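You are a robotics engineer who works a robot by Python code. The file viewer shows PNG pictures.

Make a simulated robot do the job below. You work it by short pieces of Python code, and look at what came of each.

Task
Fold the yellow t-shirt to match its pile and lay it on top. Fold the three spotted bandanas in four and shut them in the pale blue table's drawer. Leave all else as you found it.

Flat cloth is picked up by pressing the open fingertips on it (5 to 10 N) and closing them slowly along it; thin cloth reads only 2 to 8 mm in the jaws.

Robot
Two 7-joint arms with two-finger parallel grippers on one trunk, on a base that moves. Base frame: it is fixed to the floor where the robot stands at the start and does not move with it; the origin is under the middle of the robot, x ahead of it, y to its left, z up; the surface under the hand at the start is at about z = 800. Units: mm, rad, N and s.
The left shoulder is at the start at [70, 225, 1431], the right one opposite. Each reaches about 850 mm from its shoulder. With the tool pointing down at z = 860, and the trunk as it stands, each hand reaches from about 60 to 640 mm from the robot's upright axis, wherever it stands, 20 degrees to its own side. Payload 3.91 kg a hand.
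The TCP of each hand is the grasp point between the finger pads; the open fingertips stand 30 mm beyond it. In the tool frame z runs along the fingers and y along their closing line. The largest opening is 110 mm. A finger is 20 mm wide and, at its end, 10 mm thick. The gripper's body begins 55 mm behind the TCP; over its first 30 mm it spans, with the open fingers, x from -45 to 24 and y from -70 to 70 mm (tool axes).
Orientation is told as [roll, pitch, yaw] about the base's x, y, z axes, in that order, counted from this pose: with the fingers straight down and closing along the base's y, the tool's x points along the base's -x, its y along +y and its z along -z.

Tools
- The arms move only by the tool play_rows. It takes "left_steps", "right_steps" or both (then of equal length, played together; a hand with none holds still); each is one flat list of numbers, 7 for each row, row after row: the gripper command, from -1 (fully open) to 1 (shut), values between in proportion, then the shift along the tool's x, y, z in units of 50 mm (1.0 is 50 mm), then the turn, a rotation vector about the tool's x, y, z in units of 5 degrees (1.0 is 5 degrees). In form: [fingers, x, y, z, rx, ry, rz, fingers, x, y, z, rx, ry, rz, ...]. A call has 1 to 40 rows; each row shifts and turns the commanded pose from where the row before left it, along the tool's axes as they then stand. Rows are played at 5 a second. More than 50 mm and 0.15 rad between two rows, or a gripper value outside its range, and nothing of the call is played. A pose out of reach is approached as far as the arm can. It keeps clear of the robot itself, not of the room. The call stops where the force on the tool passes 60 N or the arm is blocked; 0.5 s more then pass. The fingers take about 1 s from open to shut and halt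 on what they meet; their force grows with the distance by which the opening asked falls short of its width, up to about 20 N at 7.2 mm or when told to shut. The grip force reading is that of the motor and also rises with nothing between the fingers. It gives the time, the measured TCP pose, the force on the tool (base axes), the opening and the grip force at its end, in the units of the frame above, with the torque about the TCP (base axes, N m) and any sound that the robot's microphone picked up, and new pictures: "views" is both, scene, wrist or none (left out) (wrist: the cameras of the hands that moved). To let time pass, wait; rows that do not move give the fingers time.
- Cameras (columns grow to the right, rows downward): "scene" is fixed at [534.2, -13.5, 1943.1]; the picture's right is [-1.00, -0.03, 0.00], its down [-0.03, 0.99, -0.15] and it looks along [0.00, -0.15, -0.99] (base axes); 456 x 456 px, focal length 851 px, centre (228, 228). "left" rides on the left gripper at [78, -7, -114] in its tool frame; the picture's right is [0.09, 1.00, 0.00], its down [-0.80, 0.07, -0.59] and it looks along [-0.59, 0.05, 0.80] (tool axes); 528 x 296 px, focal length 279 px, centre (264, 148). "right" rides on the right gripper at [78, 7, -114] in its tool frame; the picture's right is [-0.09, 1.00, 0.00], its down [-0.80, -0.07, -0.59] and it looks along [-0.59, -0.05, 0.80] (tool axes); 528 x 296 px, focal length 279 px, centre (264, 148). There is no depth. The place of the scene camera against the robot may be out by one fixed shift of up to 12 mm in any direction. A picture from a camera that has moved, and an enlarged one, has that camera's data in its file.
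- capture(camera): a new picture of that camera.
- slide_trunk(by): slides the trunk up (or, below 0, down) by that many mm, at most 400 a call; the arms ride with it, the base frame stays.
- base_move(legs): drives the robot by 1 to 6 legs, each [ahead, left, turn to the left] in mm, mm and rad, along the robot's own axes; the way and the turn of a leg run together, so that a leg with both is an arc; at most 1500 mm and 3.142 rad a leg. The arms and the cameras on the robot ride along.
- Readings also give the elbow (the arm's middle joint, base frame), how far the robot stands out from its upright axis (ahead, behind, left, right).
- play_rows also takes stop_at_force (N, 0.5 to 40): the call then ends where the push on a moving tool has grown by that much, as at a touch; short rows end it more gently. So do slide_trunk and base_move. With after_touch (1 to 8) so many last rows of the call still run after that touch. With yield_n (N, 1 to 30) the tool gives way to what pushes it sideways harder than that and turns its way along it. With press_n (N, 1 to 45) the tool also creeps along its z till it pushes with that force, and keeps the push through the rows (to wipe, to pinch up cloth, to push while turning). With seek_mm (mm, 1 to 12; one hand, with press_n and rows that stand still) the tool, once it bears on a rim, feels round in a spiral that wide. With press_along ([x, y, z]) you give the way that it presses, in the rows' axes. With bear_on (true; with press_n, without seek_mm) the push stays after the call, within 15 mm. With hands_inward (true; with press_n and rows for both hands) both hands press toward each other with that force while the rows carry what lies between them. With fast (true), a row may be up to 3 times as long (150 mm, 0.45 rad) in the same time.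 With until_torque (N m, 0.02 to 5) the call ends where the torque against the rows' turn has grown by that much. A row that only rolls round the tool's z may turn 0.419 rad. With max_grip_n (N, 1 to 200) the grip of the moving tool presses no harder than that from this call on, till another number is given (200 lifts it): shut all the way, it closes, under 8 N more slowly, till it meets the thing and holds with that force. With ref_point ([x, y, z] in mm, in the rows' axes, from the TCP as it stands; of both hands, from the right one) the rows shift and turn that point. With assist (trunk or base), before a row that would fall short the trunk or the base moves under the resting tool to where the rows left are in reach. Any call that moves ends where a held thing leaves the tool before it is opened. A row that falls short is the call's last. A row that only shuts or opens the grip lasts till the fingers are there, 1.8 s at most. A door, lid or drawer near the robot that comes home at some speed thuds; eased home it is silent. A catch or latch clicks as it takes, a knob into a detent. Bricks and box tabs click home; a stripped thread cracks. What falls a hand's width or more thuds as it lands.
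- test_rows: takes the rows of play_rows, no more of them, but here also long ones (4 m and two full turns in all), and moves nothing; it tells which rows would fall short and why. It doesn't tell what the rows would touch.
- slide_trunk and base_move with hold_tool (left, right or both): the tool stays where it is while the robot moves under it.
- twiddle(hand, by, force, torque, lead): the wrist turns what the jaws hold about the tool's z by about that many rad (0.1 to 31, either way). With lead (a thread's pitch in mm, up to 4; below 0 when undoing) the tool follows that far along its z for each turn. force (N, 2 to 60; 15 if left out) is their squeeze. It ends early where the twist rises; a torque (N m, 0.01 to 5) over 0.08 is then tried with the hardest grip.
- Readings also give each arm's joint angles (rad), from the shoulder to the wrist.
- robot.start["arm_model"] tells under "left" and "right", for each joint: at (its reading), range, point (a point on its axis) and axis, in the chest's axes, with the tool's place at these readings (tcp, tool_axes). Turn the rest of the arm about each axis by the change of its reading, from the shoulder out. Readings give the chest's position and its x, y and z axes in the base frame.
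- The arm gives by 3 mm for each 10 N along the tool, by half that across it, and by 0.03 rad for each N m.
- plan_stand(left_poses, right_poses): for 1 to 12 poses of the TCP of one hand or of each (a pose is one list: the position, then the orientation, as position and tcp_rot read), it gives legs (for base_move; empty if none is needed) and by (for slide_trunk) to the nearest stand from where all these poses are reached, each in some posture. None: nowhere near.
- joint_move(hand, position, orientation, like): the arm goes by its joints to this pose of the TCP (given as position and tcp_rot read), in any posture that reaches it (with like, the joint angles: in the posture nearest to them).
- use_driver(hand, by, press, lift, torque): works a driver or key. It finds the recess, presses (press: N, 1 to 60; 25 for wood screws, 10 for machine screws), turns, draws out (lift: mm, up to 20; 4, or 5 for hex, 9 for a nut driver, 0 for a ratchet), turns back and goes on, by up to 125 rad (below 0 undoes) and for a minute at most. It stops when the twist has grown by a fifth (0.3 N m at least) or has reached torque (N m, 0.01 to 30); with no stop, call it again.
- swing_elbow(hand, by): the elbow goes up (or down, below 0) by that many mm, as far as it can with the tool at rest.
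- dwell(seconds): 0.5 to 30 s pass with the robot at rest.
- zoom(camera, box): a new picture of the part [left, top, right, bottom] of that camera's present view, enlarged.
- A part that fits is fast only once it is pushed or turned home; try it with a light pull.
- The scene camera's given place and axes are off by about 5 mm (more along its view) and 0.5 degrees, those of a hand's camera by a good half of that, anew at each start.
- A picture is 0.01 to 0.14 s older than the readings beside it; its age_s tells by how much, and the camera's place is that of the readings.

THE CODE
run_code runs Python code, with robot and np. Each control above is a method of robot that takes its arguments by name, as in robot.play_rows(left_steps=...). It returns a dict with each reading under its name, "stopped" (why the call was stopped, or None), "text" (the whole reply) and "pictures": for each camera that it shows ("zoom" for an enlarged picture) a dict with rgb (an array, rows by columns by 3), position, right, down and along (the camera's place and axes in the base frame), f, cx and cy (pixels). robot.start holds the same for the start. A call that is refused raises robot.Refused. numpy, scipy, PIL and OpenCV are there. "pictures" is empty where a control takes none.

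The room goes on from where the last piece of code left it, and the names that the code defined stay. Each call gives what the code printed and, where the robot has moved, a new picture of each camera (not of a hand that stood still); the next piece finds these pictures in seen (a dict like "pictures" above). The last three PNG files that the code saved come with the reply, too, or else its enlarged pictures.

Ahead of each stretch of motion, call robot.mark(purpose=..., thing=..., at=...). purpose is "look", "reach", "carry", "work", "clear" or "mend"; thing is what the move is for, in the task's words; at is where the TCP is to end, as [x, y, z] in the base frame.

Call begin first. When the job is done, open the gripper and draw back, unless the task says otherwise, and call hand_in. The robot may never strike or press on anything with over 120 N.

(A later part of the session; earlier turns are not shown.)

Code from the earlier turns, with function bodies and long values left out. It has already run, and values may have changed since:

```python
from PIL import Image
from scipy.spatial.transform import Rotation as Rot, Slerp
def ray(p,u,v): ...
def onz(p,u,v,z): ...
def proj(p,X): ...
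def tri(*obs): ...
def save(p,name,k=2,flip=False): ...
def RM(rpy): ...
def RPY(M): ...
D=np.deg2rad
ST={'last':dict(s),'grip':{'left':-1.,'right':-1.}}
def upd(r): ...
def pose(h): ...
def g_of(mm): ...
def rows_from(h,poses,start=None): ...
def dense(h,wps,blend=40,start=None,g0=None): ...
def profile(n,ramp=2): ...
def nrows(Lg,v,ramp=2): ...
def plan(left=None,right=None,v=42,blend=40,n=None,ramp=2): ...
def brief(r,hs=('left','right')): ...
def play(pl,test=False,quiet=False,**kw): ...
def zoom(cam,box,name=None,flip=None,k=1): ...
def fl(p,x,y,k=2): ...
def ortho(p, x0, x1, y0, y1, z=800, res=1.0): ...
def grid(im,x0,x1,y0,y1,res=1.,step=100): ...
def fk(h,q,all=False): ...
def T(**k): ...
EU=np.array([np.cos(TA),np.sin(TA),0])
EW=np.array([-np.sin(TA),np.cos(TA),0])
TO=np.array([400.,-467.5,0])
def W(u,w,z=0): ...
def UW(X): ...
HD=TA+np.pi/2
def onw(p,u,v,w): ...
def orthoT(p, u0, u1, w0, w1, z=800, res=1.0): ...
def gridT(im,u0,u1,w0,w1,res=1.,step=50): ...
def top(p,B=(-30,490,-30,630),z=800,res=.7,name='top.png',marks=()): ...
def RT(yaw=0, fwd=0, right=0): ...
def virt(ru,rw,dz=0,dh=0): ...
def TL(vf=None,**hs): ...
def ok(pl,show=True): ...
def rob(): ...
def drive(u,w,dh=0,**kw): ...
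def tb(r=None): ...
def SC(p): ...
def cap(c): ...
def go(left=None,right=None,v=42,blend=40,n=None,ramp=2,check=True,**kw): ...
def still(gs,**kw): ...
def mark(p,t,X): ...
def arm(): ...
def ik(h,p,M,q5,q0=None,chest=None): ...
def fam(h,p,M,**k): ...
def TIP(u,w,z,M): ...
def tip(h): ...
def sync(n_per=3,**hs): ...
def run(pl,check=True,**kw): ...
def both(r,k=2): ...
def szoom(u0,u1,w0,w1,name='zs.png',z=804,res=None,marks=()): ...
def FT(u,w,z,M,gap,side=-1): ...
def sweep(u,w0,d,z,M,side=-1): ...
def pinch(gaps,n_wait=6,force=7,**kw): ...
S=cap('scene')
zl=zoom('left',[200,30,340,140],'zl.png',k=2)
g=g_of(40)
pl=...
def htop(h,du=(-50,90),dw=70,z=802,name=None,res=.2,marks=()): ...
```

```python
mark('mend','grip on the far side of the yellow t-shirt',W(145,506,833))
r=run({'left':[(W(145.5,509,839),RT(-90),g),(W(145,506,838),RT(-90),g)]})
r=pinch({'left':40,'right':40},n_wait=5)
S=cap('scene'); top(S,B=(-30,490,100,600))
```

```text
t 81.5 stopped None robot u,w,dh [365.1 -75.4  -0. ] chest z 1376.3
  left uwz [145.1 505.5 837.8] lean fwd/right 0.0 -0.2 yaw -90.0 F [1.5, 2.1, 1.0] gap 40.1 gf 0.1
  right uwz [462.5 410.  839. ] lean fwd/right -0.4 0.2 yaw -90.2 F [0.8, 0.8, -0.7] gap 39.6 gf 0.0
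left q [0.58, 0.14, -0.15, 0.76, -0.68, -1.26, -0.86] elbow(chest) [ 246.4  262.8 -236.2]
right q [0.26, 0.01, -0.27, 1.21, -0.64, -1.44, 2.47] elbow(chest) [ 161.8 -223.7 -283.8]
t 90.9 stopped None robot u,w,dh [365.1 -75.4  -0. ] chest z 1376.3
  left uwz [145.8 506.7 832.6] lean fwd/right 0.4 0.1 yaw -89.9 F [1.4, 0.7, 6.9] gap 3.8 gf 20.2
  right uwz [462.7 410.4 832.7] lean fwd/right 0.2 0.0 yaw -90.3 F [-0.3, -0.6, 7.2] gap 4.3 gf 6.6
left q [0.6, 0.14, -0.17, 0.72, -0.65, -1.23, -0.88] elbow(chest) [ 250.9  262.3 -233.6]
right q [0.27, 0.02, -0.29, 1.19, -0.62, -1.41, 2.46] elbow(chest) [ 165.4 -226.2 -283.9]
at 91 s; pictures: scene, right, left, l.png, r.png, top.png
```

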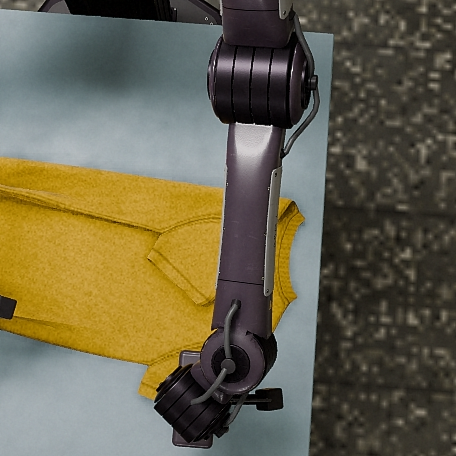

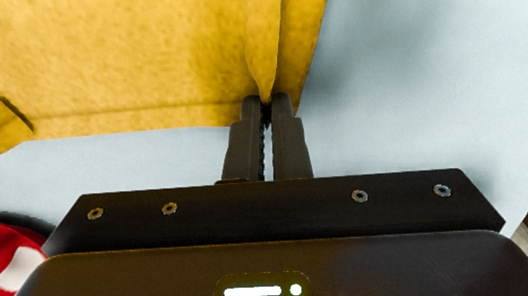

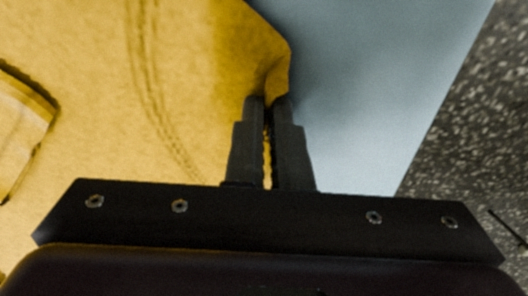

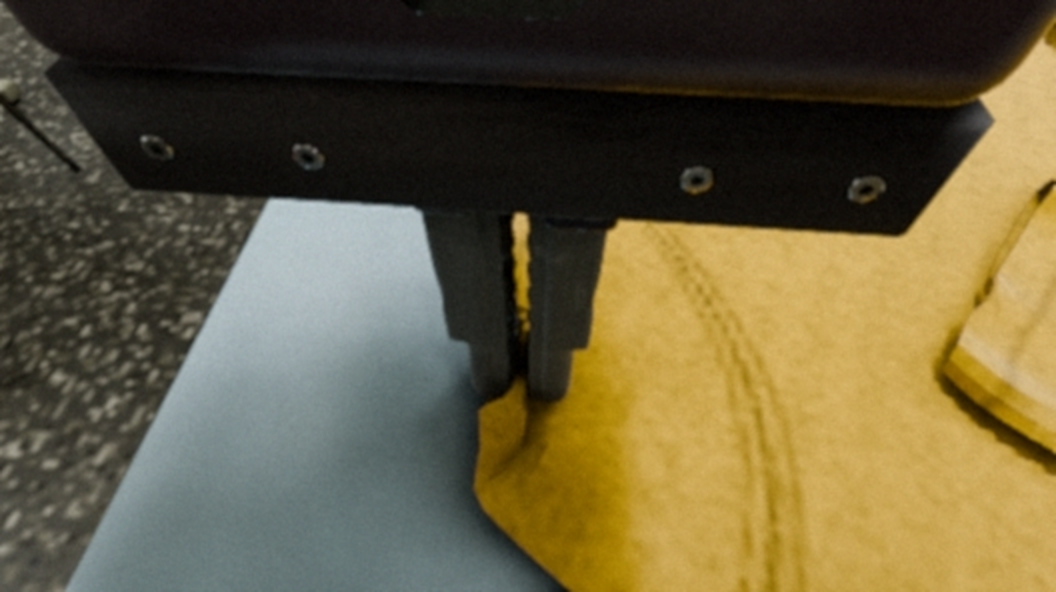

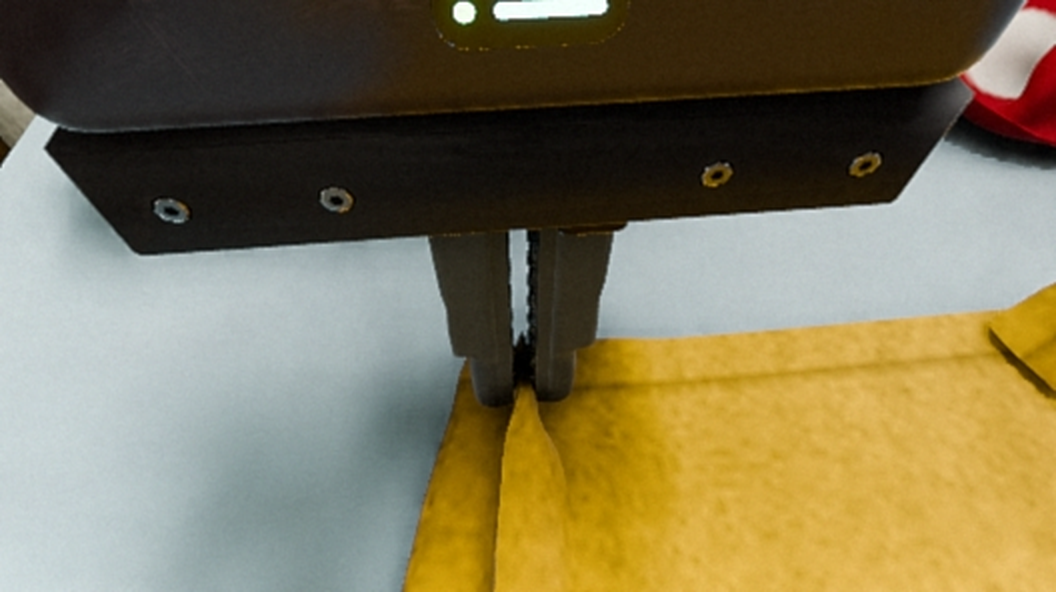

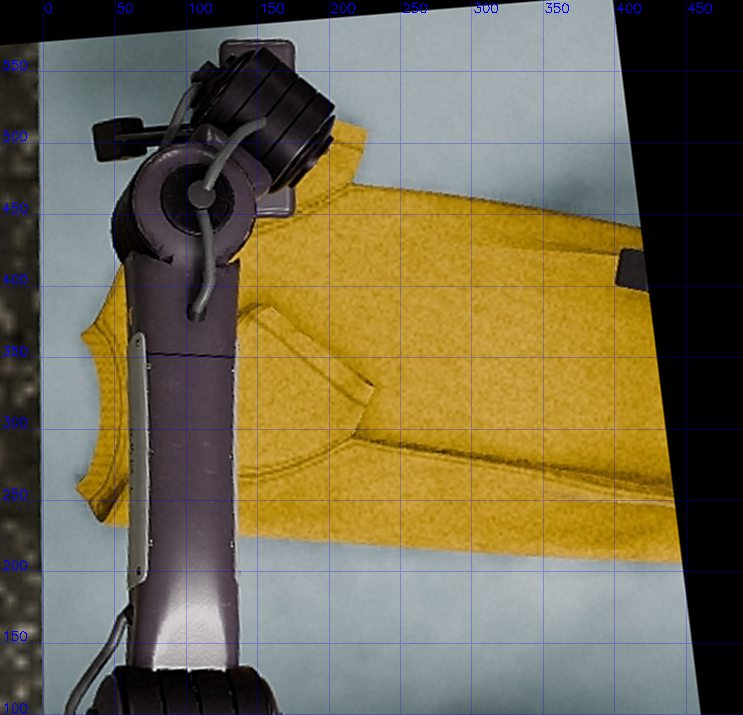

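```python
ST['off']={'left':3.,'right':3.}
def rows_from(h,poses,start=None):
    p,M=start if start is not None else pose(h); out=[]
    p=p+ST['off'][h]*M[:,2]
    for q,N,g in poses:
        d=M.T@(np.array(q)-p)/50.; rv=Rot.from_matrix(M.T@N).as_rotvec()/D(5)
        out+= [float(g)]+[float(x) for x in d]+[float(x) for x in rv]
        p,M=np.array(q,float),N
    return out
_play=play
def play(pl,test=False,**kw):
    r=_play(pl,test=test,**kw)
    if not test:
        for h in pl: ST['off'][h]=0.
    return r
_pinch=pinch
def pinch(gaps,**kw):
    r=_pinch(gaps,**kw)
    for h in gaps: ST['off'][h]=3.
    return r
mark('work','fold the yellow t-shirt: far side',W(459,350,840))
Lw=[TIP(145,488,856,RT(-90,2)),TIP(142,448,892,RT(-90,4)),TIP(139,400,905,RT(-90,2)),TIP(137,366,876,RT(-90,-2)),TIP(134,333,843,RT(-90,-6)),TIP(132,304,814,RT(-90,-9))]
Rw=[TIP(462,404,817,RT(-90,2)),TIP(462,392,829,RT(-90,4)),TIP(461,377,834,RT(-90,2)),TIP(460,366,826,RT(-90,-2)),TIP(459,356,818,RT(-90,-6)),TIP(459,348,811,RT(-90,-9))]
r=run(sync(2.7,left=Lw,right=Rw),views='wrist'); both(r)
S=cap('scene'); top(S,B=(-30,490,100,600))
```

```text
t 95.4 stopped None robot u,w,dh [365.1 -75.4  -0. ] chest z 1376.3
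  left uwz [131.2 308.8 844. ] lean fwd/right -8.8 0.1 yaw -90.2 F [0.8, 0.6, 2.5] gap 3.8 gf 20.3
  right uwz [458.8 352.2 841.1] lean fwd/right -9.3 0.2 yaw -89.7 F [1.0, 1.3, 2.6] gap 4.1 gf 5.8
left q [-0.0, -0.07, 0.3, 1.5, -1.1, -1.7, -0.76] elbow(chest) [  85.6  208.9 -299. ]
right q [0.14, -0.09, -0.15, 1.32, -0.67, -1.64, 2.4] elbow(chest) [ 127.4 -196.4 -293. ]
at 95 s; pictures: scene, right, left, l.png, r.png, top.png
```

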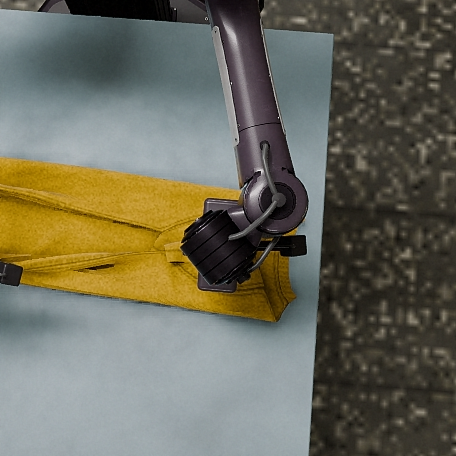

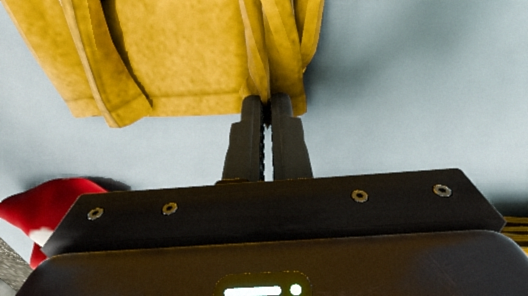

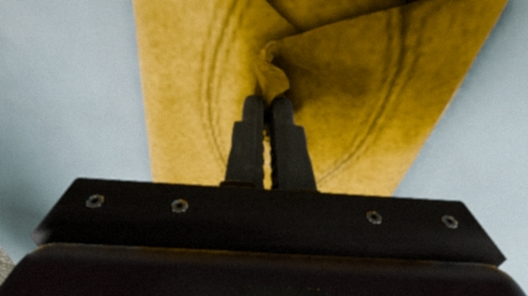

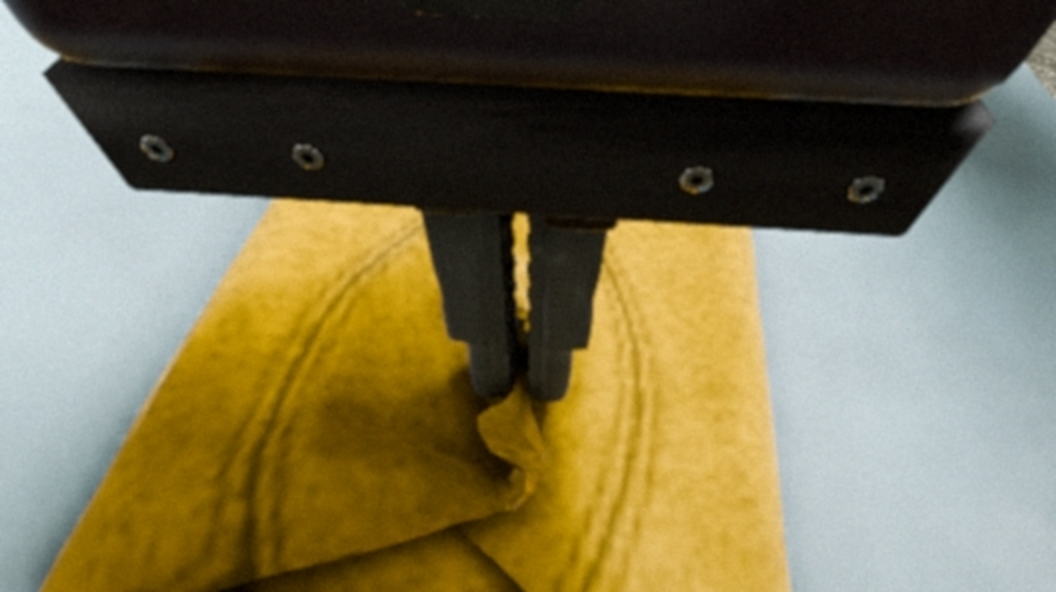

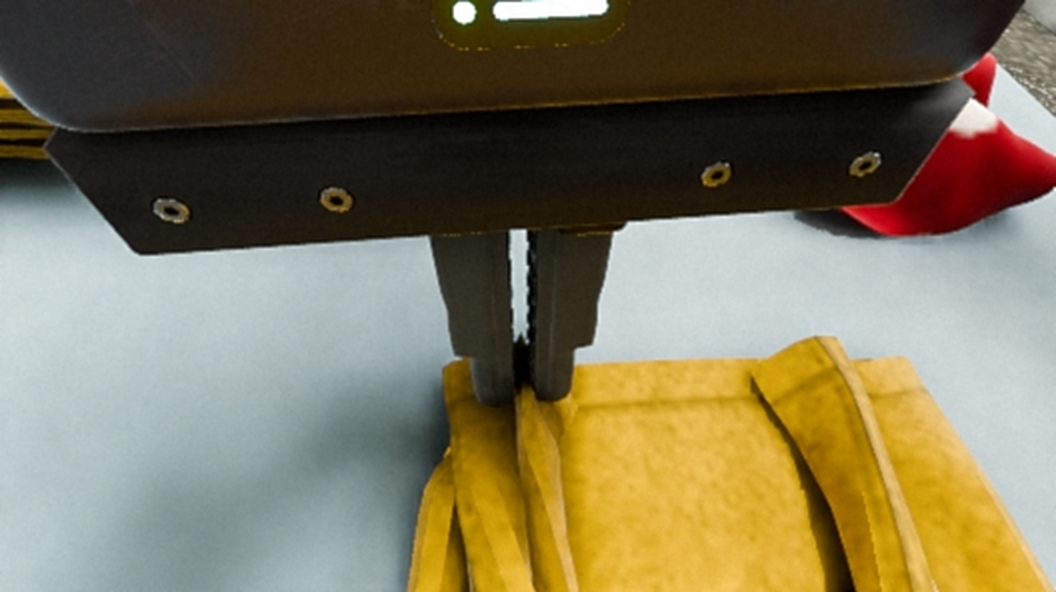

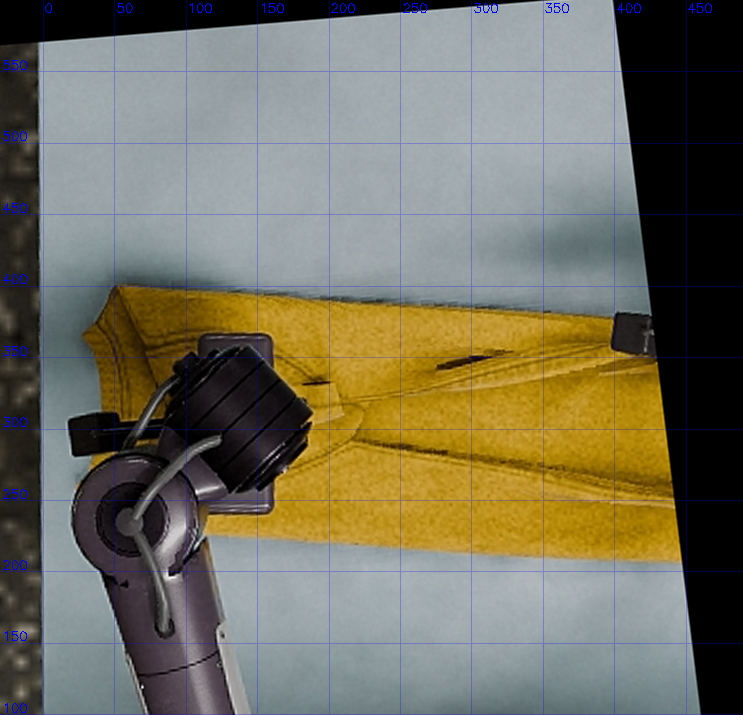

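```python
for tl in (-9,-4,0):
  for h,u,w in (('right',459,310),('left',130,232)):
    p,M,_=FT(u,w,811,RT(-90,tl),36,side=1); print(h,tl,UW(p))
    for q5 in (-1.2,-.9,-.6):
        q,e,o=ik(h,p,M,q5); print('   ',np.round(q,2).tolist(),round(e,1),o)
```

```text
right -9 [459.  292.  844.2]
    [0.02, -0.12, -0.05, 1.42, -1.2, -1.68, 2.84] 0.0 True
    [-0.03, -0.09, -0.11, 1.49, -0.9, -1.67, 2.59] 0.0 True
    [-0.07, -0.07, -0.18, 1.54, -0.6, -1.66, 2.35] 0.0 True
left -9 [130.  214.  844.2]
    [-0.28, -0.14, 0.34, 1.76, -1.2, -1.67, -0.72] 0.0 True
    [-0.34, -0.1, 0.26, 1.81, -0.9, -1.64, -0.94] 0.0 True
    [-0.38, -0.07, 0.19, 1.85, -0.6, -1.62, -1.16] 0.0 True
right -4 [459.  289.1 842.5]
    [0.0, 0.01, -0.2, 1.49, -1.2, -1.55, 2.96] 0.0 True
    [-0.06, 0.0, -0.21, 1.56, -0.9, -1.56, 2.68] 0.0 True
    [-0.1, 0.01, -0.25, 1.6, -0.6, -1.57, 2.42] 0.0 True
left -4 [130.  211.1 842.5]
    [-0.35, 0.01, 0.23, 1.81, -1.2, -1.49, -0.58] 0.0 True
    [-0.41, -0.01, 0.2, 1.86, -0.9, -1.5, -0.86] 0.0 True
    [-0.45, -0.02, 0.15, 1.89, -0.6, -1.5, -1.11] 0.0 True
right 0 [459. 287. 841.]
    [0.03, 0.15, -0.36, 1.54, -1.2, -1.41, 3.12] 0.0 False
    [-0.06, 0.11, -0.31, 1.6, -0.9, -1.47, 2.78] 0.0 True
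    [-0.12, 0.09, -0.32, 1.64, -0.6, -1.49, 2.5] 0.0 True
left 0 [130. 209. 841.]
    [-0.38, 0.27, 0.04, 1.85, -1.2, -1.29, -0.32] 0.0 True
    [-0.46, 0.11, 0.12, 1.89, -0.9, -1.37, -0.74] 0.0 True
    [-0.5, 0.05, 0.11, 1.92, -0.6, -1.4, -1.05] 0.0 True
at 95 s; pictures: none, as the robot has not moved
```

```python
M=RT(-90,-6)
mark('work','smooth the far flap of the yellow t-shirt',W(459,290,845))
def flick(u,w0,d,z,M,side,gap=36,n=7,du=0):
    sg=-side
    return [FT(u,w0,z+1,M,14,side),FT(u,w0,z+.5,M,26,side),FT(u,w0,z,M,gap,side),FT(u,w0+sg*3,z,M,gap,side)]+[FT(u+du*t,w0+sg*d*t,z,M,gap,side) for t in np.linspace(.15,1,n)]
pl={'left':flick(132,312,72,813.5,M,1,du=2),'right':flick(459,355,44,810.5,M,1)}
r=run(pl,views='wrist'); both(r)
S=cap('scene'); top(S,B=(-30,490,100,600))
```

```text
t 98.0 stopped None robot u,w,dh [365.1 -75.4  -0. ] chest z 1376.3
  left uwz [133.9 220.3 846. ] lean fwd/right -6.3 -0.1 yaw -89.8 F [1.2, 1.8, 0.6] gap 35.8 gf 0.1
  right uwz [459.3 290.4 842.8] lean fwd/right -5.8 -0.1 yaw -90.2 F [0.2, 2.3, -0.5] gap 36.2 gf 0.5
left q [-0.31, -0.08, 0.28, 1.8, -1.16, -1.6, -0.69] elbow(chest) [  -4.   204.9 -291.2]
right q [-0.09, -0.02, -0.22, 1.58, -0.66, -1.6, 2.44] elbow(chest) [  60.6 -214.2 -300.3]
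at 98 s; pictures: scene, right, left, l.png, r.png, top.png
```

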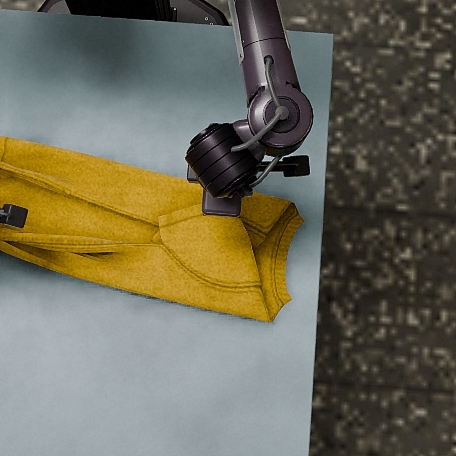

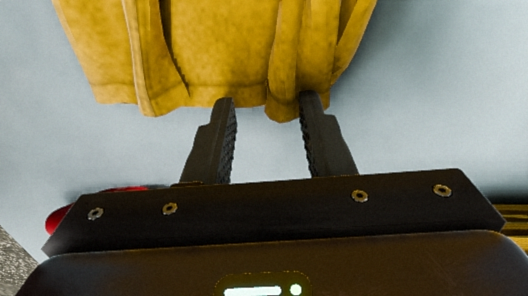

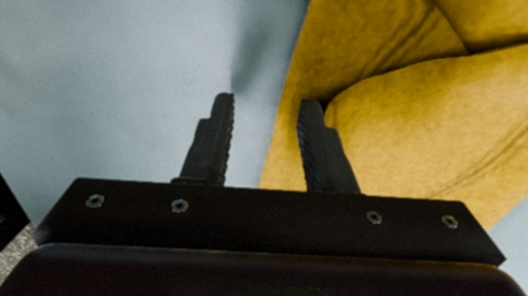

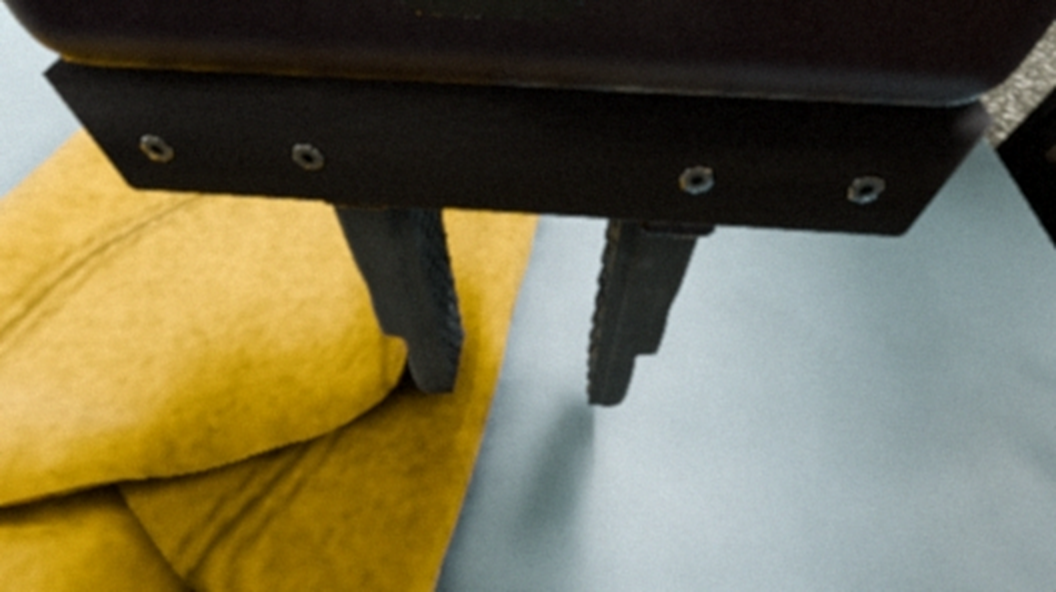

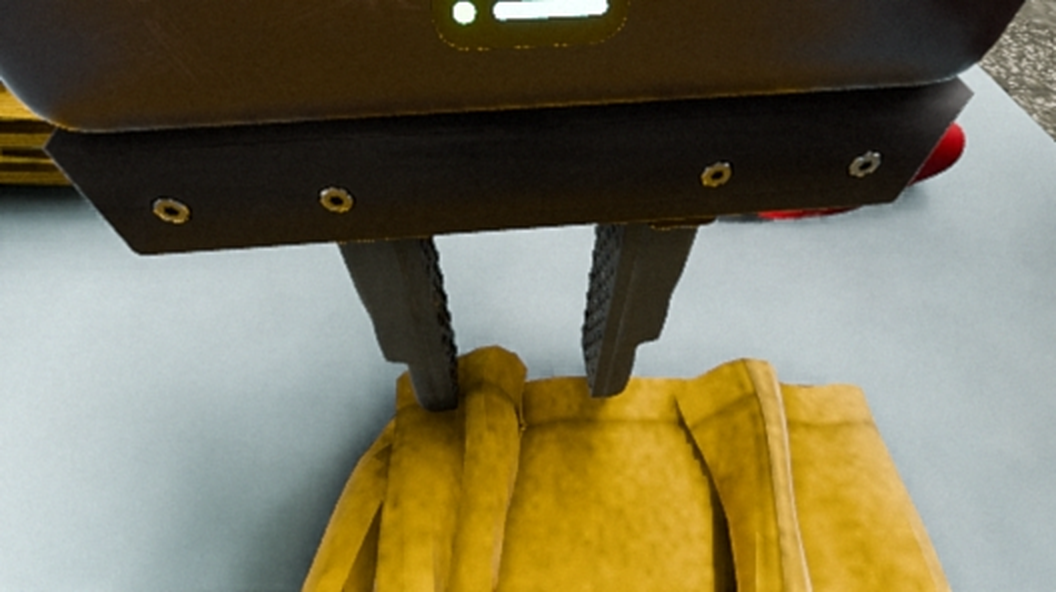

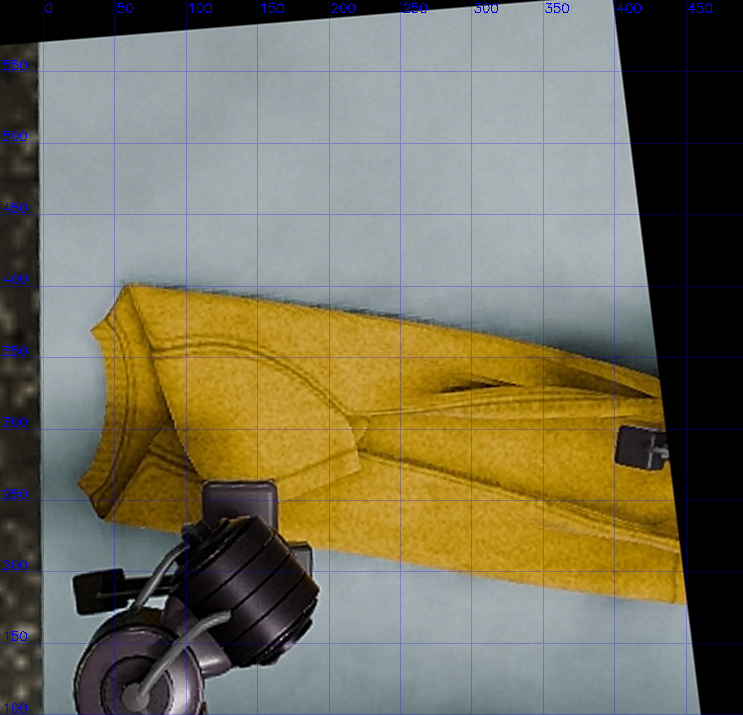

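```python
mark('clear','yellow t-shirt',W(455,290,930))
r=go(left=[(W(132,216,865),RT(-90,-4)),(W(105,225,920),RT(-90,4),g_of(60))],right=[(W(459,288,865),RT(-90,-4)),(W(440,275,915),RT(-90,4),g_of(60))],v=25,views='wrist'); arm()
S=cap('scene'); top(S,B=(-30,490,100,500))
zr=zoom('right',[130,0,400,120],'zr.png',k=2)
top(cap('right'),B=(380,520,140,380),z=804,res=.3,name='r.png')
```

```text
t 101.9 stopped None robot u,w,dh [365.1 -75.4  -0. ] chest z 1375.1
  left uwz [105.6 225.4 919.7] lean fwd/right 4.0 -0.1 yaw -90.1 F [0.3, 0.3, -0.9] gap 60.2 gf 0.1
  right uwz [440.1 275.9 914.4] lean fwd/right 3.9 -0.3 yaw -90.2 F [1.2, -0.7, -1.2] gap 60.0 gf 0.1
left q [-0.53, -0.14, 0.22, 2.18, -0.28, -1.56, -1.55] elbow(chest) [ -66.1  185.2 -266.2]
right q [-0.2, 0.02, -0.3, 1.9, -0.74, -1.66, 2.6] elbow(chest) [  27.1 -224.2 -298.1]
at 102 s; pictures: scene, right, left, top.png, zr.png, r.png
```

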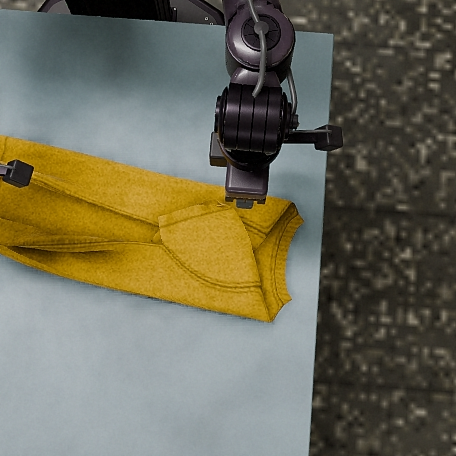

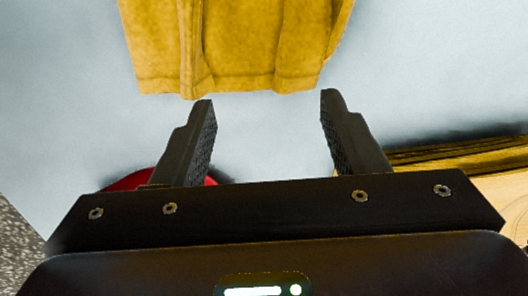

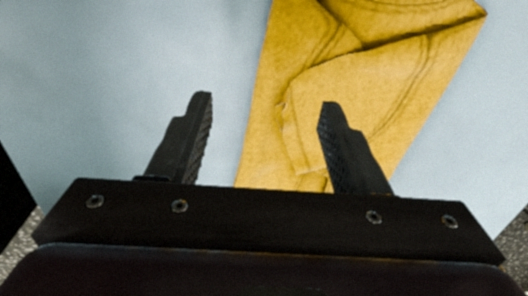

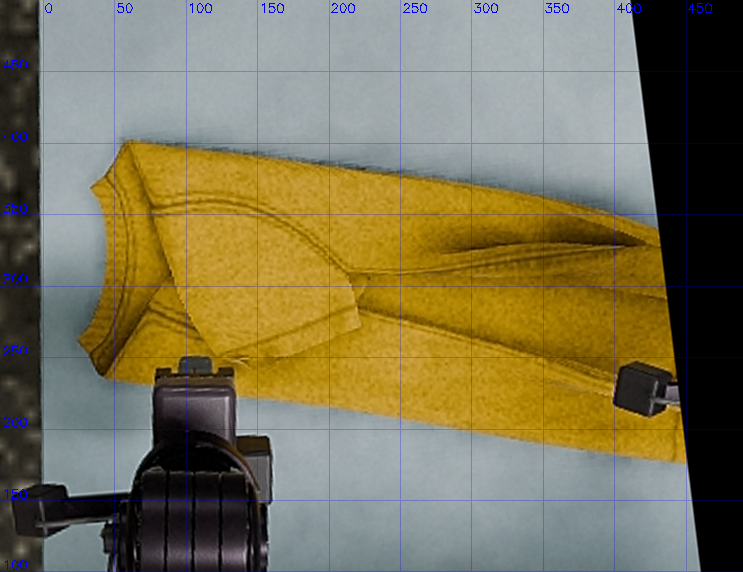

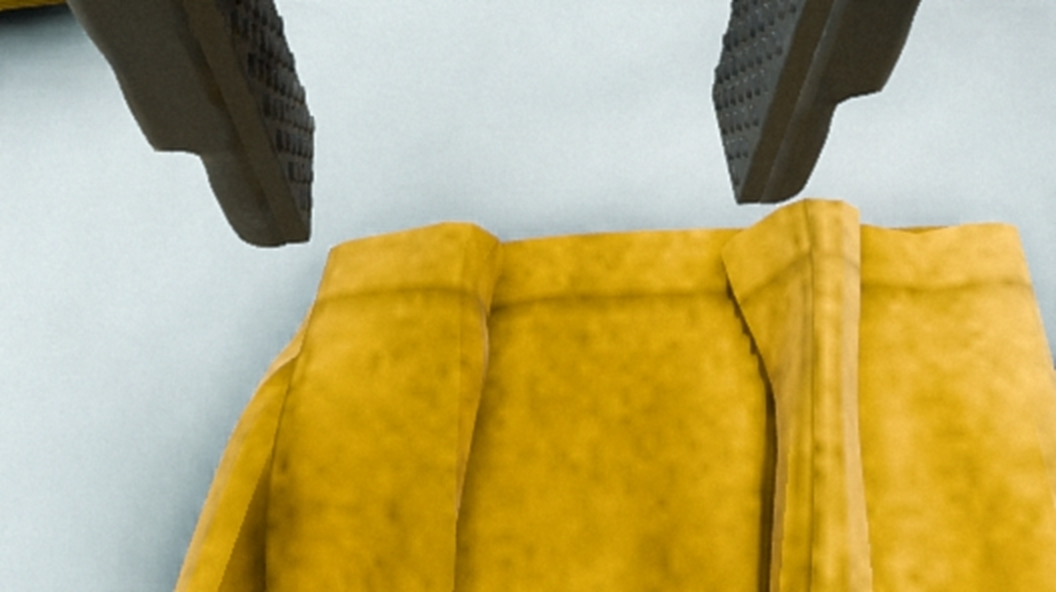

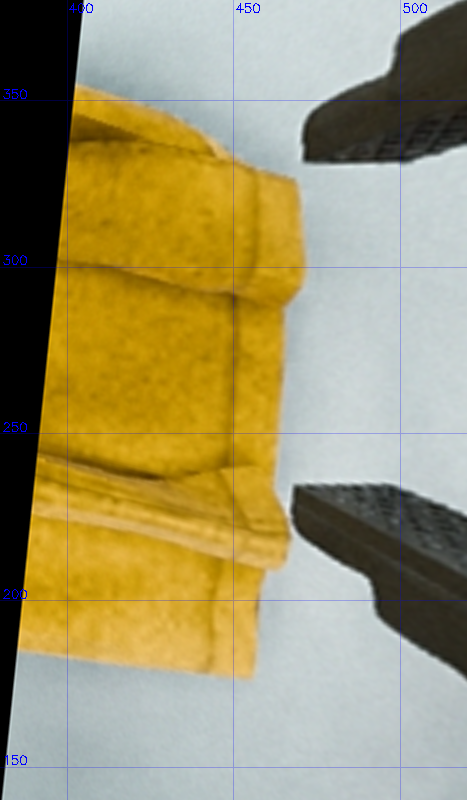

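```python
from scipy import ndimage as ndi
def zoomW(cam,u0,u1,w0,w1,z=805):
    p=cap(cam); H,Wd=p['rgb'].shape[:2]
    cs=proj(p,np.array([W(u,w,z) for u in (u0,u1) for w in (w0,w1)]))
    box=[max(0,cs[:,0].min()),max(0,cs[:,1].min()),min(Wd,cs[:,0].max()),min(H,cs[:,1].max())]
    q=zoom(cam,box); return SC(q) if cam=='scene' else q
def hp(im,s1=1.,s2=8.):
    g=im.astype(np.float32).sum(-1); return ndi.gaussian_filter(g,s1)-ndi.gaussian_filter(g,s2)
def ncc(a,b,s):
    f=lambda x:ndi.gaussian_filter(x,s); return f(a*b)/np.sqrt(f(a*a)*f(b*b)+1e-6)
def sweep3(pa,pb,B,zs,res=.5,s=7,shift=(0,0)):
    pb=dict(pb); pb['position']=np.array(pb['position'])+shift[0]*EU+shift[1]*EW
    sc_=np.array([ncc(hp(orthoT(pa,*B,z=z,res=res),1.5),hp(orthoT(pb,*B,z=z,res=res),1.5),s) for z in zs])
    return np.array(zs)[sc_.argmax(0)],sc_.max(0)
za=zoomW('scene',370,450,230,380); zb=zoomW('right',390,460,230,380)
B=(398,428,240,370)
best=max(((ncc(hp(orthoT(za,400,428,255,290,z=802,res=.5),1.5),hp(orthoT(zb,400+du,428+du,255+dw,290+dw,z=802,res=.5),1.5),40)[35,28],du,dw) for du in np.arange(-6,6.1,.5) for dw in np.arange(-6,6.1,.5)))
print(best)
Z,Q=sweep3(za,zb,B,np.arange(796,835,1.),shift=(-best[1],-best[2]),s=5)
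for w in range(366,240,-4):
    i=int((370-w)/.5); print(w,Z[i,[12,30,48]],np.round(Q[i,[12,30,48]],2).tolist())
a=orthoT(za,370,450,230,380,z=802,res=.25); b=orthoT(zb,370,450,230,380,z=802,res=.25)
Image.fromarray(np.concatenate([gridT(a,370,450,230,380,.25,10),gridT(b,370,450,230,380,.25,10)],1)).save('st.png')
```

```text
(np.float32(0.9304743), np.float64(1.0), np.float64(1.5))
366 [822. 796. 798.] [0.5199999809265137, 0.75, 0.8700000047683716]
362 [820. 797. 798.] [0.5600000023841858, 0.5699999928474426, 0.7599999904632568]
358 [820. 796. 798.] [0.44999998807907104, 0.5899999737739563, 0.8799999952316284]
354 [833. 798. 799.] [0.23000000417232513, 0.6200000047683716, 0.9300000071525574]
350 [834. 834. 800.] [0.07999999821186066, 0.3799999952316284, 0.9300000071525574]
346 [815. 802. 801.] [0.23000000417232513, 0.3400000035762787, 0.8199999928474426]
342 [819. 831. 806.] [0.6899999976158142, 0.5400000214576721, 0.5099999904632568]
338 [820. 834. 830.] [0.9100000262260437, 0.6499999761581421, 0.05000000074505806]
334 [823. 822. 817.] [0.949999988079071, 0.9300000071525574, -0.10000000149011612]
330 [823. 822. 816.] [0.9399999976158142, 0.9399999976158142, 0.3100000023841858]
326 [823. 821. 817.] [0.8500000238418579, 0.8899999856948853, 0.6200000047683716]
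322 [822. 820. 819.] [0.9300000071525574, 0.9399999976158142, 0.8899999856948853]
318 [819. 819. 820.] [0.9100000262260437, 0.9700000286102295, 0.8899999856948853]
314 [817. 818. 819.] [0.800000011920929, 0.9200000166893005, 0.9200000166893005]
310 [816. 817. 818.] [0.9599999785423279, 0.9599999785423279, 0.8999999761581421]
306 [816. 817. 820.] [0.9700000286102295, 0.9100000262260437, 0.7699999809265137]
302 [817. 819. 823.] [0.8899999856948853, 0.9300000071525574, 0.8600000143051147]
298 [818. 817. 821.] [0.8700000047683716, 0.949999988079071, 0.8199999928474426]
294 [820. 817. 819.] [0.7699999809265137, 0.9399999976158142, 0.8700000047683716]
290 [818. 817. 817.] [0.5099999904632568, 0.7900000214576721, 0.8399999737739563]
286 [803. 802. 812.] [0.7699999809265137, 0.7400000095367432, 0.6600000262260437]
282 [802. 804. 803.] [0.9100000262260437, 0.949999988079071, 0.8799999952316284]
278 [802. 803. 803.] [0.9800000190734863, 0.9599999785423279, 0.9599999785423279]
274 [802. 803. 803.] [0.9900000095367432, 0.9700000286102295, 0.9800000190734863]
270 [801. 803. 803.] [0.9900000095367432, 0.9700000286102295, 0.9800000190734863]
266 [801. 802. 802.] [0.9800000190734863, 0.9599999785423279, 0.949999988079071]
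262 [799. 801. 802.] [0.9900000095367432, 0.9599999785423279, 0.9399999976158142]
258 [798. 797. 801.] [0.9800000190734863, 0.9200000166893005, 0.9100000262260437]
254 [796. 796. 796.] [0.8700000047683716, 0.6600000262260437, 0.4300000071525574]
250 [797. 796. 823.] [0.8799999952316284, 0.7099999785423279, 0.20999999344348907]
246 [796. 796. 817.] [0.7099999785423279, 0.25, -0.17000000178813934]
242 [800. 834. 829.] [0.6200000047683716, -0.05000000074505806, 0.029999999329447746]
at 102 s; pictures: st.png
```

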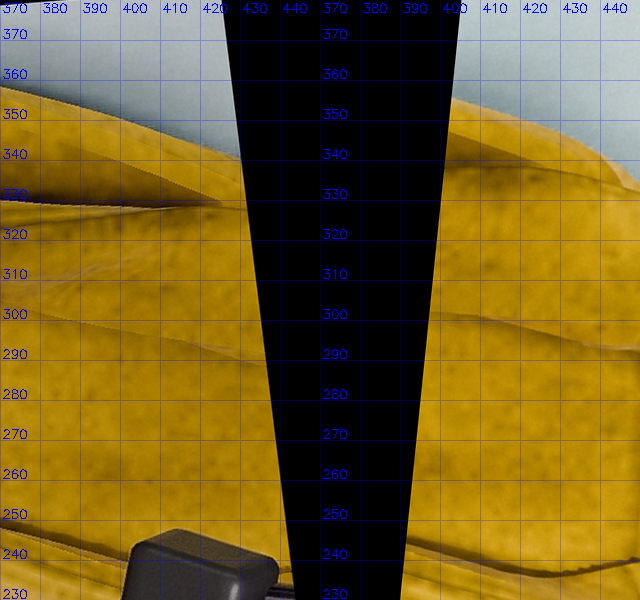

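```python
M=RT(-90,-7,-15)
ws=[FT(368,341,850,M,105,1),FT(370,340,813,M,105,1),FT(385,305,813,M,105,1),FT(432,262,813,M,105,1)]
for w_ in (ws[1],ws[-1]):
    q,e,o=ik('right',w_[0],w_[1],-.7); print(UW(w_[0]),np.round(q,2).tolist(),round(e,1),o)
pl=plan(right=ws,v=18,blend=10)
if ok(pl):
    mark('mend','turned-back edge of the far flap',ws[-1][0])
    r=run(pl,views='wrist'); both(r); S=cap('scene'); top(S,B=(-30,490,100,500))
```

```text
[377.8 286.5 848.8] [-0.11, -0.23, -0.11, 1.52, -0.7, -1.52, 2.38] 0.0 True
[439.8 208.5 848.8] [-0.41, -0.25, 0.02, 1.81, -0.7, -1.53, 2.18] 0.0 True
    16 rows: right hand would fall short: row 7, 8, 9 (row 7: the arm would meet the robot's body; short by 11.0 mm and 0.052 rad; another posture of the arm reaches the last pose)
at 102 s; pictures: scene
```

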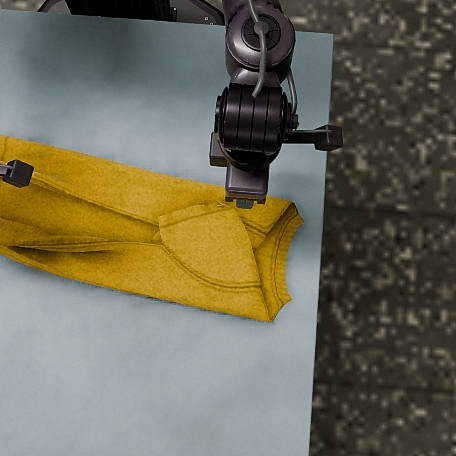

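```python
M=RT(-90,-6,12)
ws=[FT(368,341,850,M,105,1),FT(370,340,814,M,105,1),FT(385,305,814,M,105,1),FT(432,262,814,M,105,1)]
qs=[]
for w_ in (ws[1],ws[-1]):
    q,e,o=ik('right',w_[0],w_[1],-.6); qs.append(q[1]); print(UW(w_[0]),np.round(q,2).tolist(),round(e,1),o)
pl=plan(right=ws,v=18,blend=10)
if ok(pl) and min(qs)>-.08:
    mark('mend','turned-back edge of the far flap',ws[-1][0])
    r=run(pl,views='wrist'); both(r); S=cap('scene'); top(S,B=(-30,490,100,500))
```

```text
[363.8 285.9 849.2] [0.14, -0.07, -0.61, 1.34, -0.6, -1.72, 2.77] 0.0 True
[425.8 207.9 849.2] [-0.14, 0.12, -0.58, 1.69, -0.6, -1.74, 2.75] 0.0 True
    15 rows: every row is in reach
t 105.3 stopped None robot u,w,dh [365.1 -75.4  -0. ] chest z 1375.5
  left uwz [105.3 225.3 919.9] lean fwd/right 4.0 -0.1 yaw -90.1 F [0.3, 0.6, -1.1] gap 60.2 gf 0.1
  right uwz [426.5 207.4 849.1] lean fwd/right -6.1 12.4 yaw -88.2 F [-1.4, 1.5, -2.7] gap 103.9 gf 0.1
left q [-0.53, -0.15, 0.22, 2.18, -0.28, -1.56, -1.56] elbow(chest) [ -65.9  185.2 -265.5]
right q [-0.14, 0.17, -0.66, 1.72, -0.38, -1.73, 2.6] elbow(chest) [  43.5 -263.3 -297.5]
at 105 s; pictures: scene, right, r.png, top.png
```

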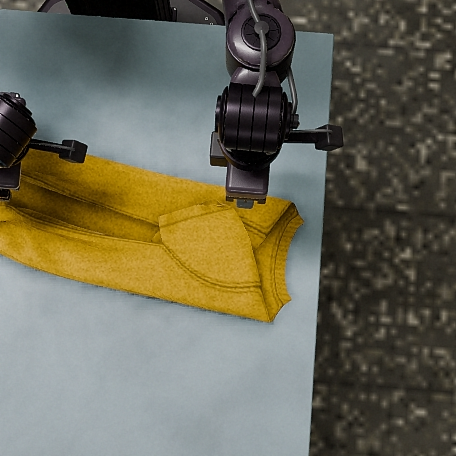

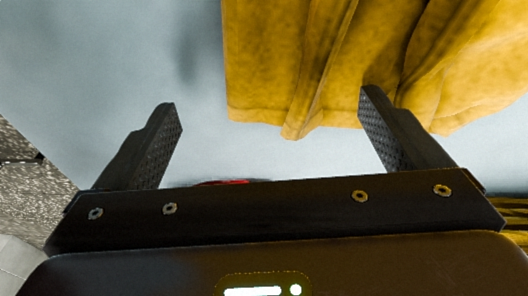

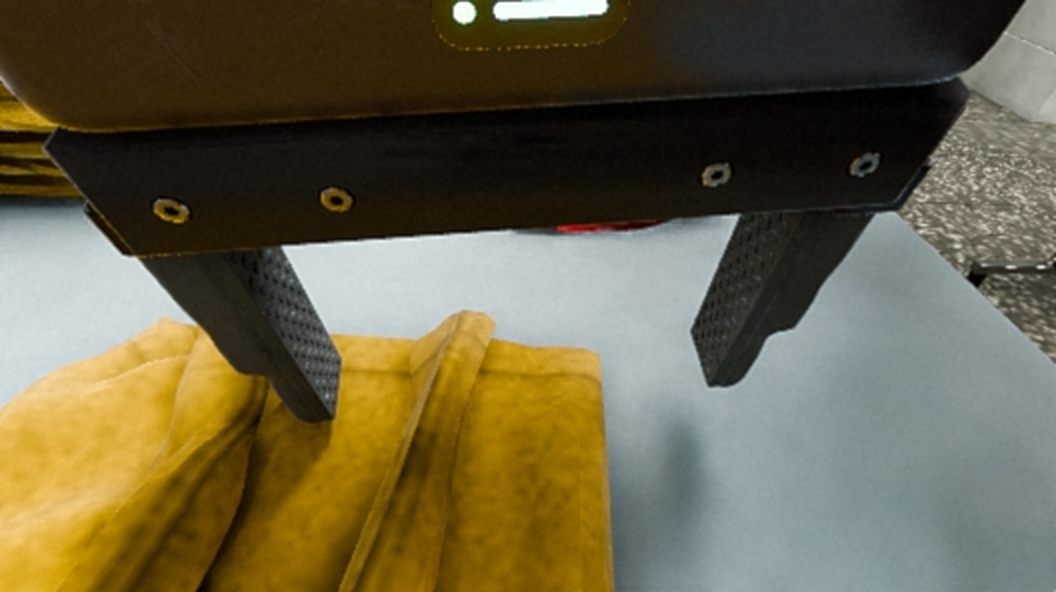

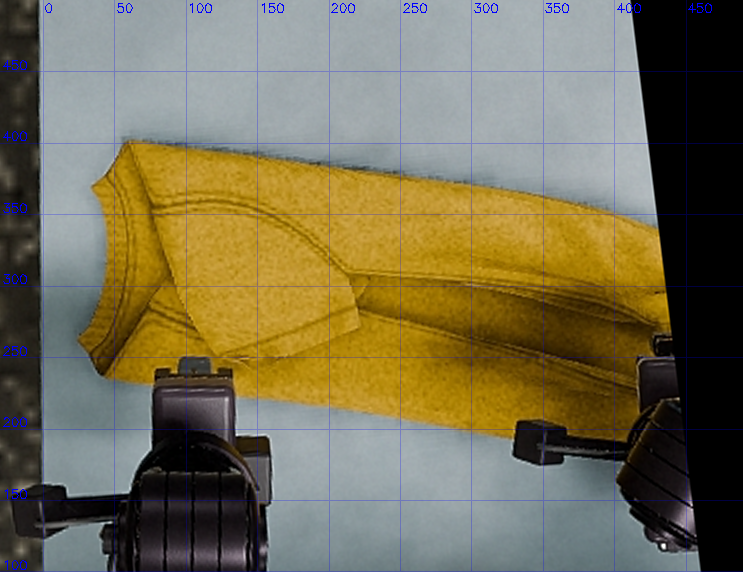

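```python
def chest_at(ru,rw,z,dh=0):
    return Rot.from_rotvec([0,0,HD+D(dh)]).as_matrix(), W(ru,rw,z)+4*EW
def fam2(h,p,M,ch,q5s=(-1.2,-.6,0,.6,1.2)):
    sg=1 if h=='left' else -1
    q0=np.array([.1,.1,-.2,1.4,0,-1.4,0]); out=[]
    for q5 in q5s:
        best=None
        for q7 in (0,2.,-2.):
            q0[6]=q7; q0[4]=q5; q,e,o=ik(h,p,M,q5,q0=q0,chest=ch)
            if best is None or e<best[1]-1e-3: best=(q,e,o)
            if e<.5: break
        q,e,o=best
        out.append('q5 %.1f: q1 %.2f q2 %.2f q4 %.2f q6 %.2f q7 %.2f%s'%(q5,q[0],q[1],q[3],q[5],q[6],'' if (e<2 and o) else ' X'))
    print('   '+' | '.join(out))
for cz in (1376,1440):
  ch=chest_at(350,-110,cz)
  for lean in (0,8):
    for w,z,f in ((455,802,0),(250,990,10),(60,815,5)):
        print(cz,'lean',lean,'w',w); fam2('right',*TIP(415,w,z,RT(90,f,-lean)),ch,(-1.2,-.6,0,.6))
```

```text
1376 lean 0 w 455
   q5 -1.2: q1 1.04 q2 -0.04 q4 0.39 q6 -0.39 q7 0.31 X | q5 -0.6: q1 0.66 q2 -0.06 q4 0.62 q6 -1.20 q7 -0.64 | q5 0.0: q1 0.54 q2 -0.16 q4 0.74 q6 -1.31 q7 -1.26 | q5 0.6: q1 0.60 q2 -0.31 q4 0.62 q6 -1.20 q7 -1.89
1376 lean 0 w 250
   q5 -1.2: q1 -0.24 q2 -0.36 q4 2.11 q6 -1.98 q7 -0.41 | q5 -0.6: q1 -0.21 q2 -0.04 q4 2.17 q6 -1.87 q7 -0.66 | q5 0.0: q1 -0.11 q2 0.20 q4 2.19 q6 -1.84 q7 -0.95 | q5 0.6: q1 0.09 q2 0.37 q4 2.17 q6 -1.87 q7 -1.23
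1376 lean 0 w 60
   q5 -1.2: q1 0.54 q2 0.52 q4 1.94 q6 -1.13 q7 1.26 X | q5 -0.6: q1 0.03 q2 0.67 q4 2.01 q6 -1.30 q7 0.33 | q5 0.0: q1 -0.17 q2 0.66 q4 2.03 q6 -1.33 q7 -0.31 | q5 0.6: q1 -0.32 q2 0.55 q4 2.01 q6 -1.30 q7 -0.96
1376 lean 8 w 455
   q5 -1.2: q1 0.97 q2 0.05 q4 0.46 q6 -0.45 q7 0.15 X | q5 -0.6: q1 0.59 q2 -0.06 q4 0.69 q6 -1.19 q7 -0.78 | q5 0.0: q1 0.50 q2 -0.20 q4 0.80 q6 -1.30 q7 -1.42 | q5 0.6: q1 0.58 q2 -0.34 q4 0.69 q6 -1.19 q7 -2.06
1376 lean 8 w 250
   q5 -1.2: q1 -0.29 q2 -0.48 q4 2.16 q6 -1.88 q7 -0.60 X | q5 -0.6: q1 -0.31 q2 -0.18 q4 2.21 q6 -1.78 q7 -0.86 | q5 0.0: q1 -0.26 q2 0.06 q4 2.23 q6 -1.76 q7 -1.16 | q5 0.6: q1 -0.11 q2 0.25 q4 2.21 q6 -1.78 q7 -1.45
1376 lean 8 w 60
   q5 -1.2: q1 0.30 q2 0.61 q4 1.98 q6 -1.13 q7 0.99 X | q5 -0.6: q1 0.83 q2 0.63 q4 2.04 q6 -0.95 q7 0.99 | q5 0.0: q1 -0.48 q2 0.61 q4 2.06 q6 -1.14 q7 -0.58 | q5 0.6: q1 -0.97 q2 -0.31 q4 2.04 q6 -0.95 q7 -2.16
1440 lean 0 w 455
   q5 -1.2: q1 1.01 q2 -0.06 q4 0.34 q6 -0.34 q7 0.31 X | q5 -0.6: q1 0.85 q2 -0.15 q4 0.12 q6 -0.75 q7 -0.51 X | q5 0.0: q1 0.80 q2 -0.23 q4 0.12 q6 -0.93 q7 -1.26 X | q5 0.6: q1 0.81 q2 -0.32 q4 0.12 q6 -0.75 q7 -2.01 X
1440 lean 0 w 250
   q5 -1.2: q1 -0.19 q2 -0.09 q4 1.97 q6 -1.75 q7 -0.19 | q5 -0.6: q1 -0.20 q2 0.10 q4 2.03 q6 -1.67 q7 -0.55 | q5 0.0: q1 -0.16 q2 0.24 q4 2.06 q6 -1.65 q7 -0.92 | q5 0.6: q1 -0.04 q2 0.32 q4 2.03 q6 -1.67 q7 -1.29
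1440 lean 0 w 60
   q5 -1.2: q1 0.56 q2 0.36 q4 1.67 q6 -1.07 q7 1.29 X | q5 -0.6: q1 0.47 q2 0.57 q4 1.77 q6 -1.07 q7 0.71 | q5 0.0: q1 -0.11 q2 0.60 q4 1.80 q6 -1.17 q7 -0.28 | q5 0.6: q1 -0.54 q2 0.29 q4 1.77 q6 -1.07 q7 -1.28
1440 lean 8 w 455
   q5 -1.2: q1 0.96 q2 0.03 q4 0.37 q6 -0.37 q7 0.14 X | q5 -0.6: q1 0.83 q2 -0.10 q4 0.12 q6 -0.72 q7 -0.66 X | q5 0.0: q1 0.80 q2 -0.20 q4 0.12 q6 -0.91 q7 -1.43 | q5 0.6: q1 0.84 q2 -0.29 q4 0.12 q6 -0.72 q7 -2.21 X
1440 lean 8 w 250
   q5 -1.2: q1 -0.25 q2 -0.17 q4 2.01 q6 -1.63 q7 -0.36 | q5 -0.6: q1 -0.31 q2 -0.03 q4 2.07 q6 -1.58 q7 -0.76 | q5 0.0: q1 -0.31 q2 0.07 q4 2.09 q6 -1.56 q7 -1.17 | q5 0.6: q1 -0.24 q2 0.14 q4 2.07 q6 -1.58 q7 -1.58
1440 lean 8 w 60
   q5 -1.2: q1 0.35 q2 0.48 q4 1.72 q6 -1.08 q7 0.98 X | q5 -0.6: q1 0.76 q2 0.51 q4 1.80 q6 -0.86 q7 0.98 X | q5 0.0: q1 -0.42 q2 0.54 q4 1.83 q6 -1.00 q7 -0.59 | q5 0.6: q1 -0.84 q2 -0.38 q4 1.80 q6 -0.86 q7 -2.16 X
at 105 s; pictures: none, as the robot has not moved
```

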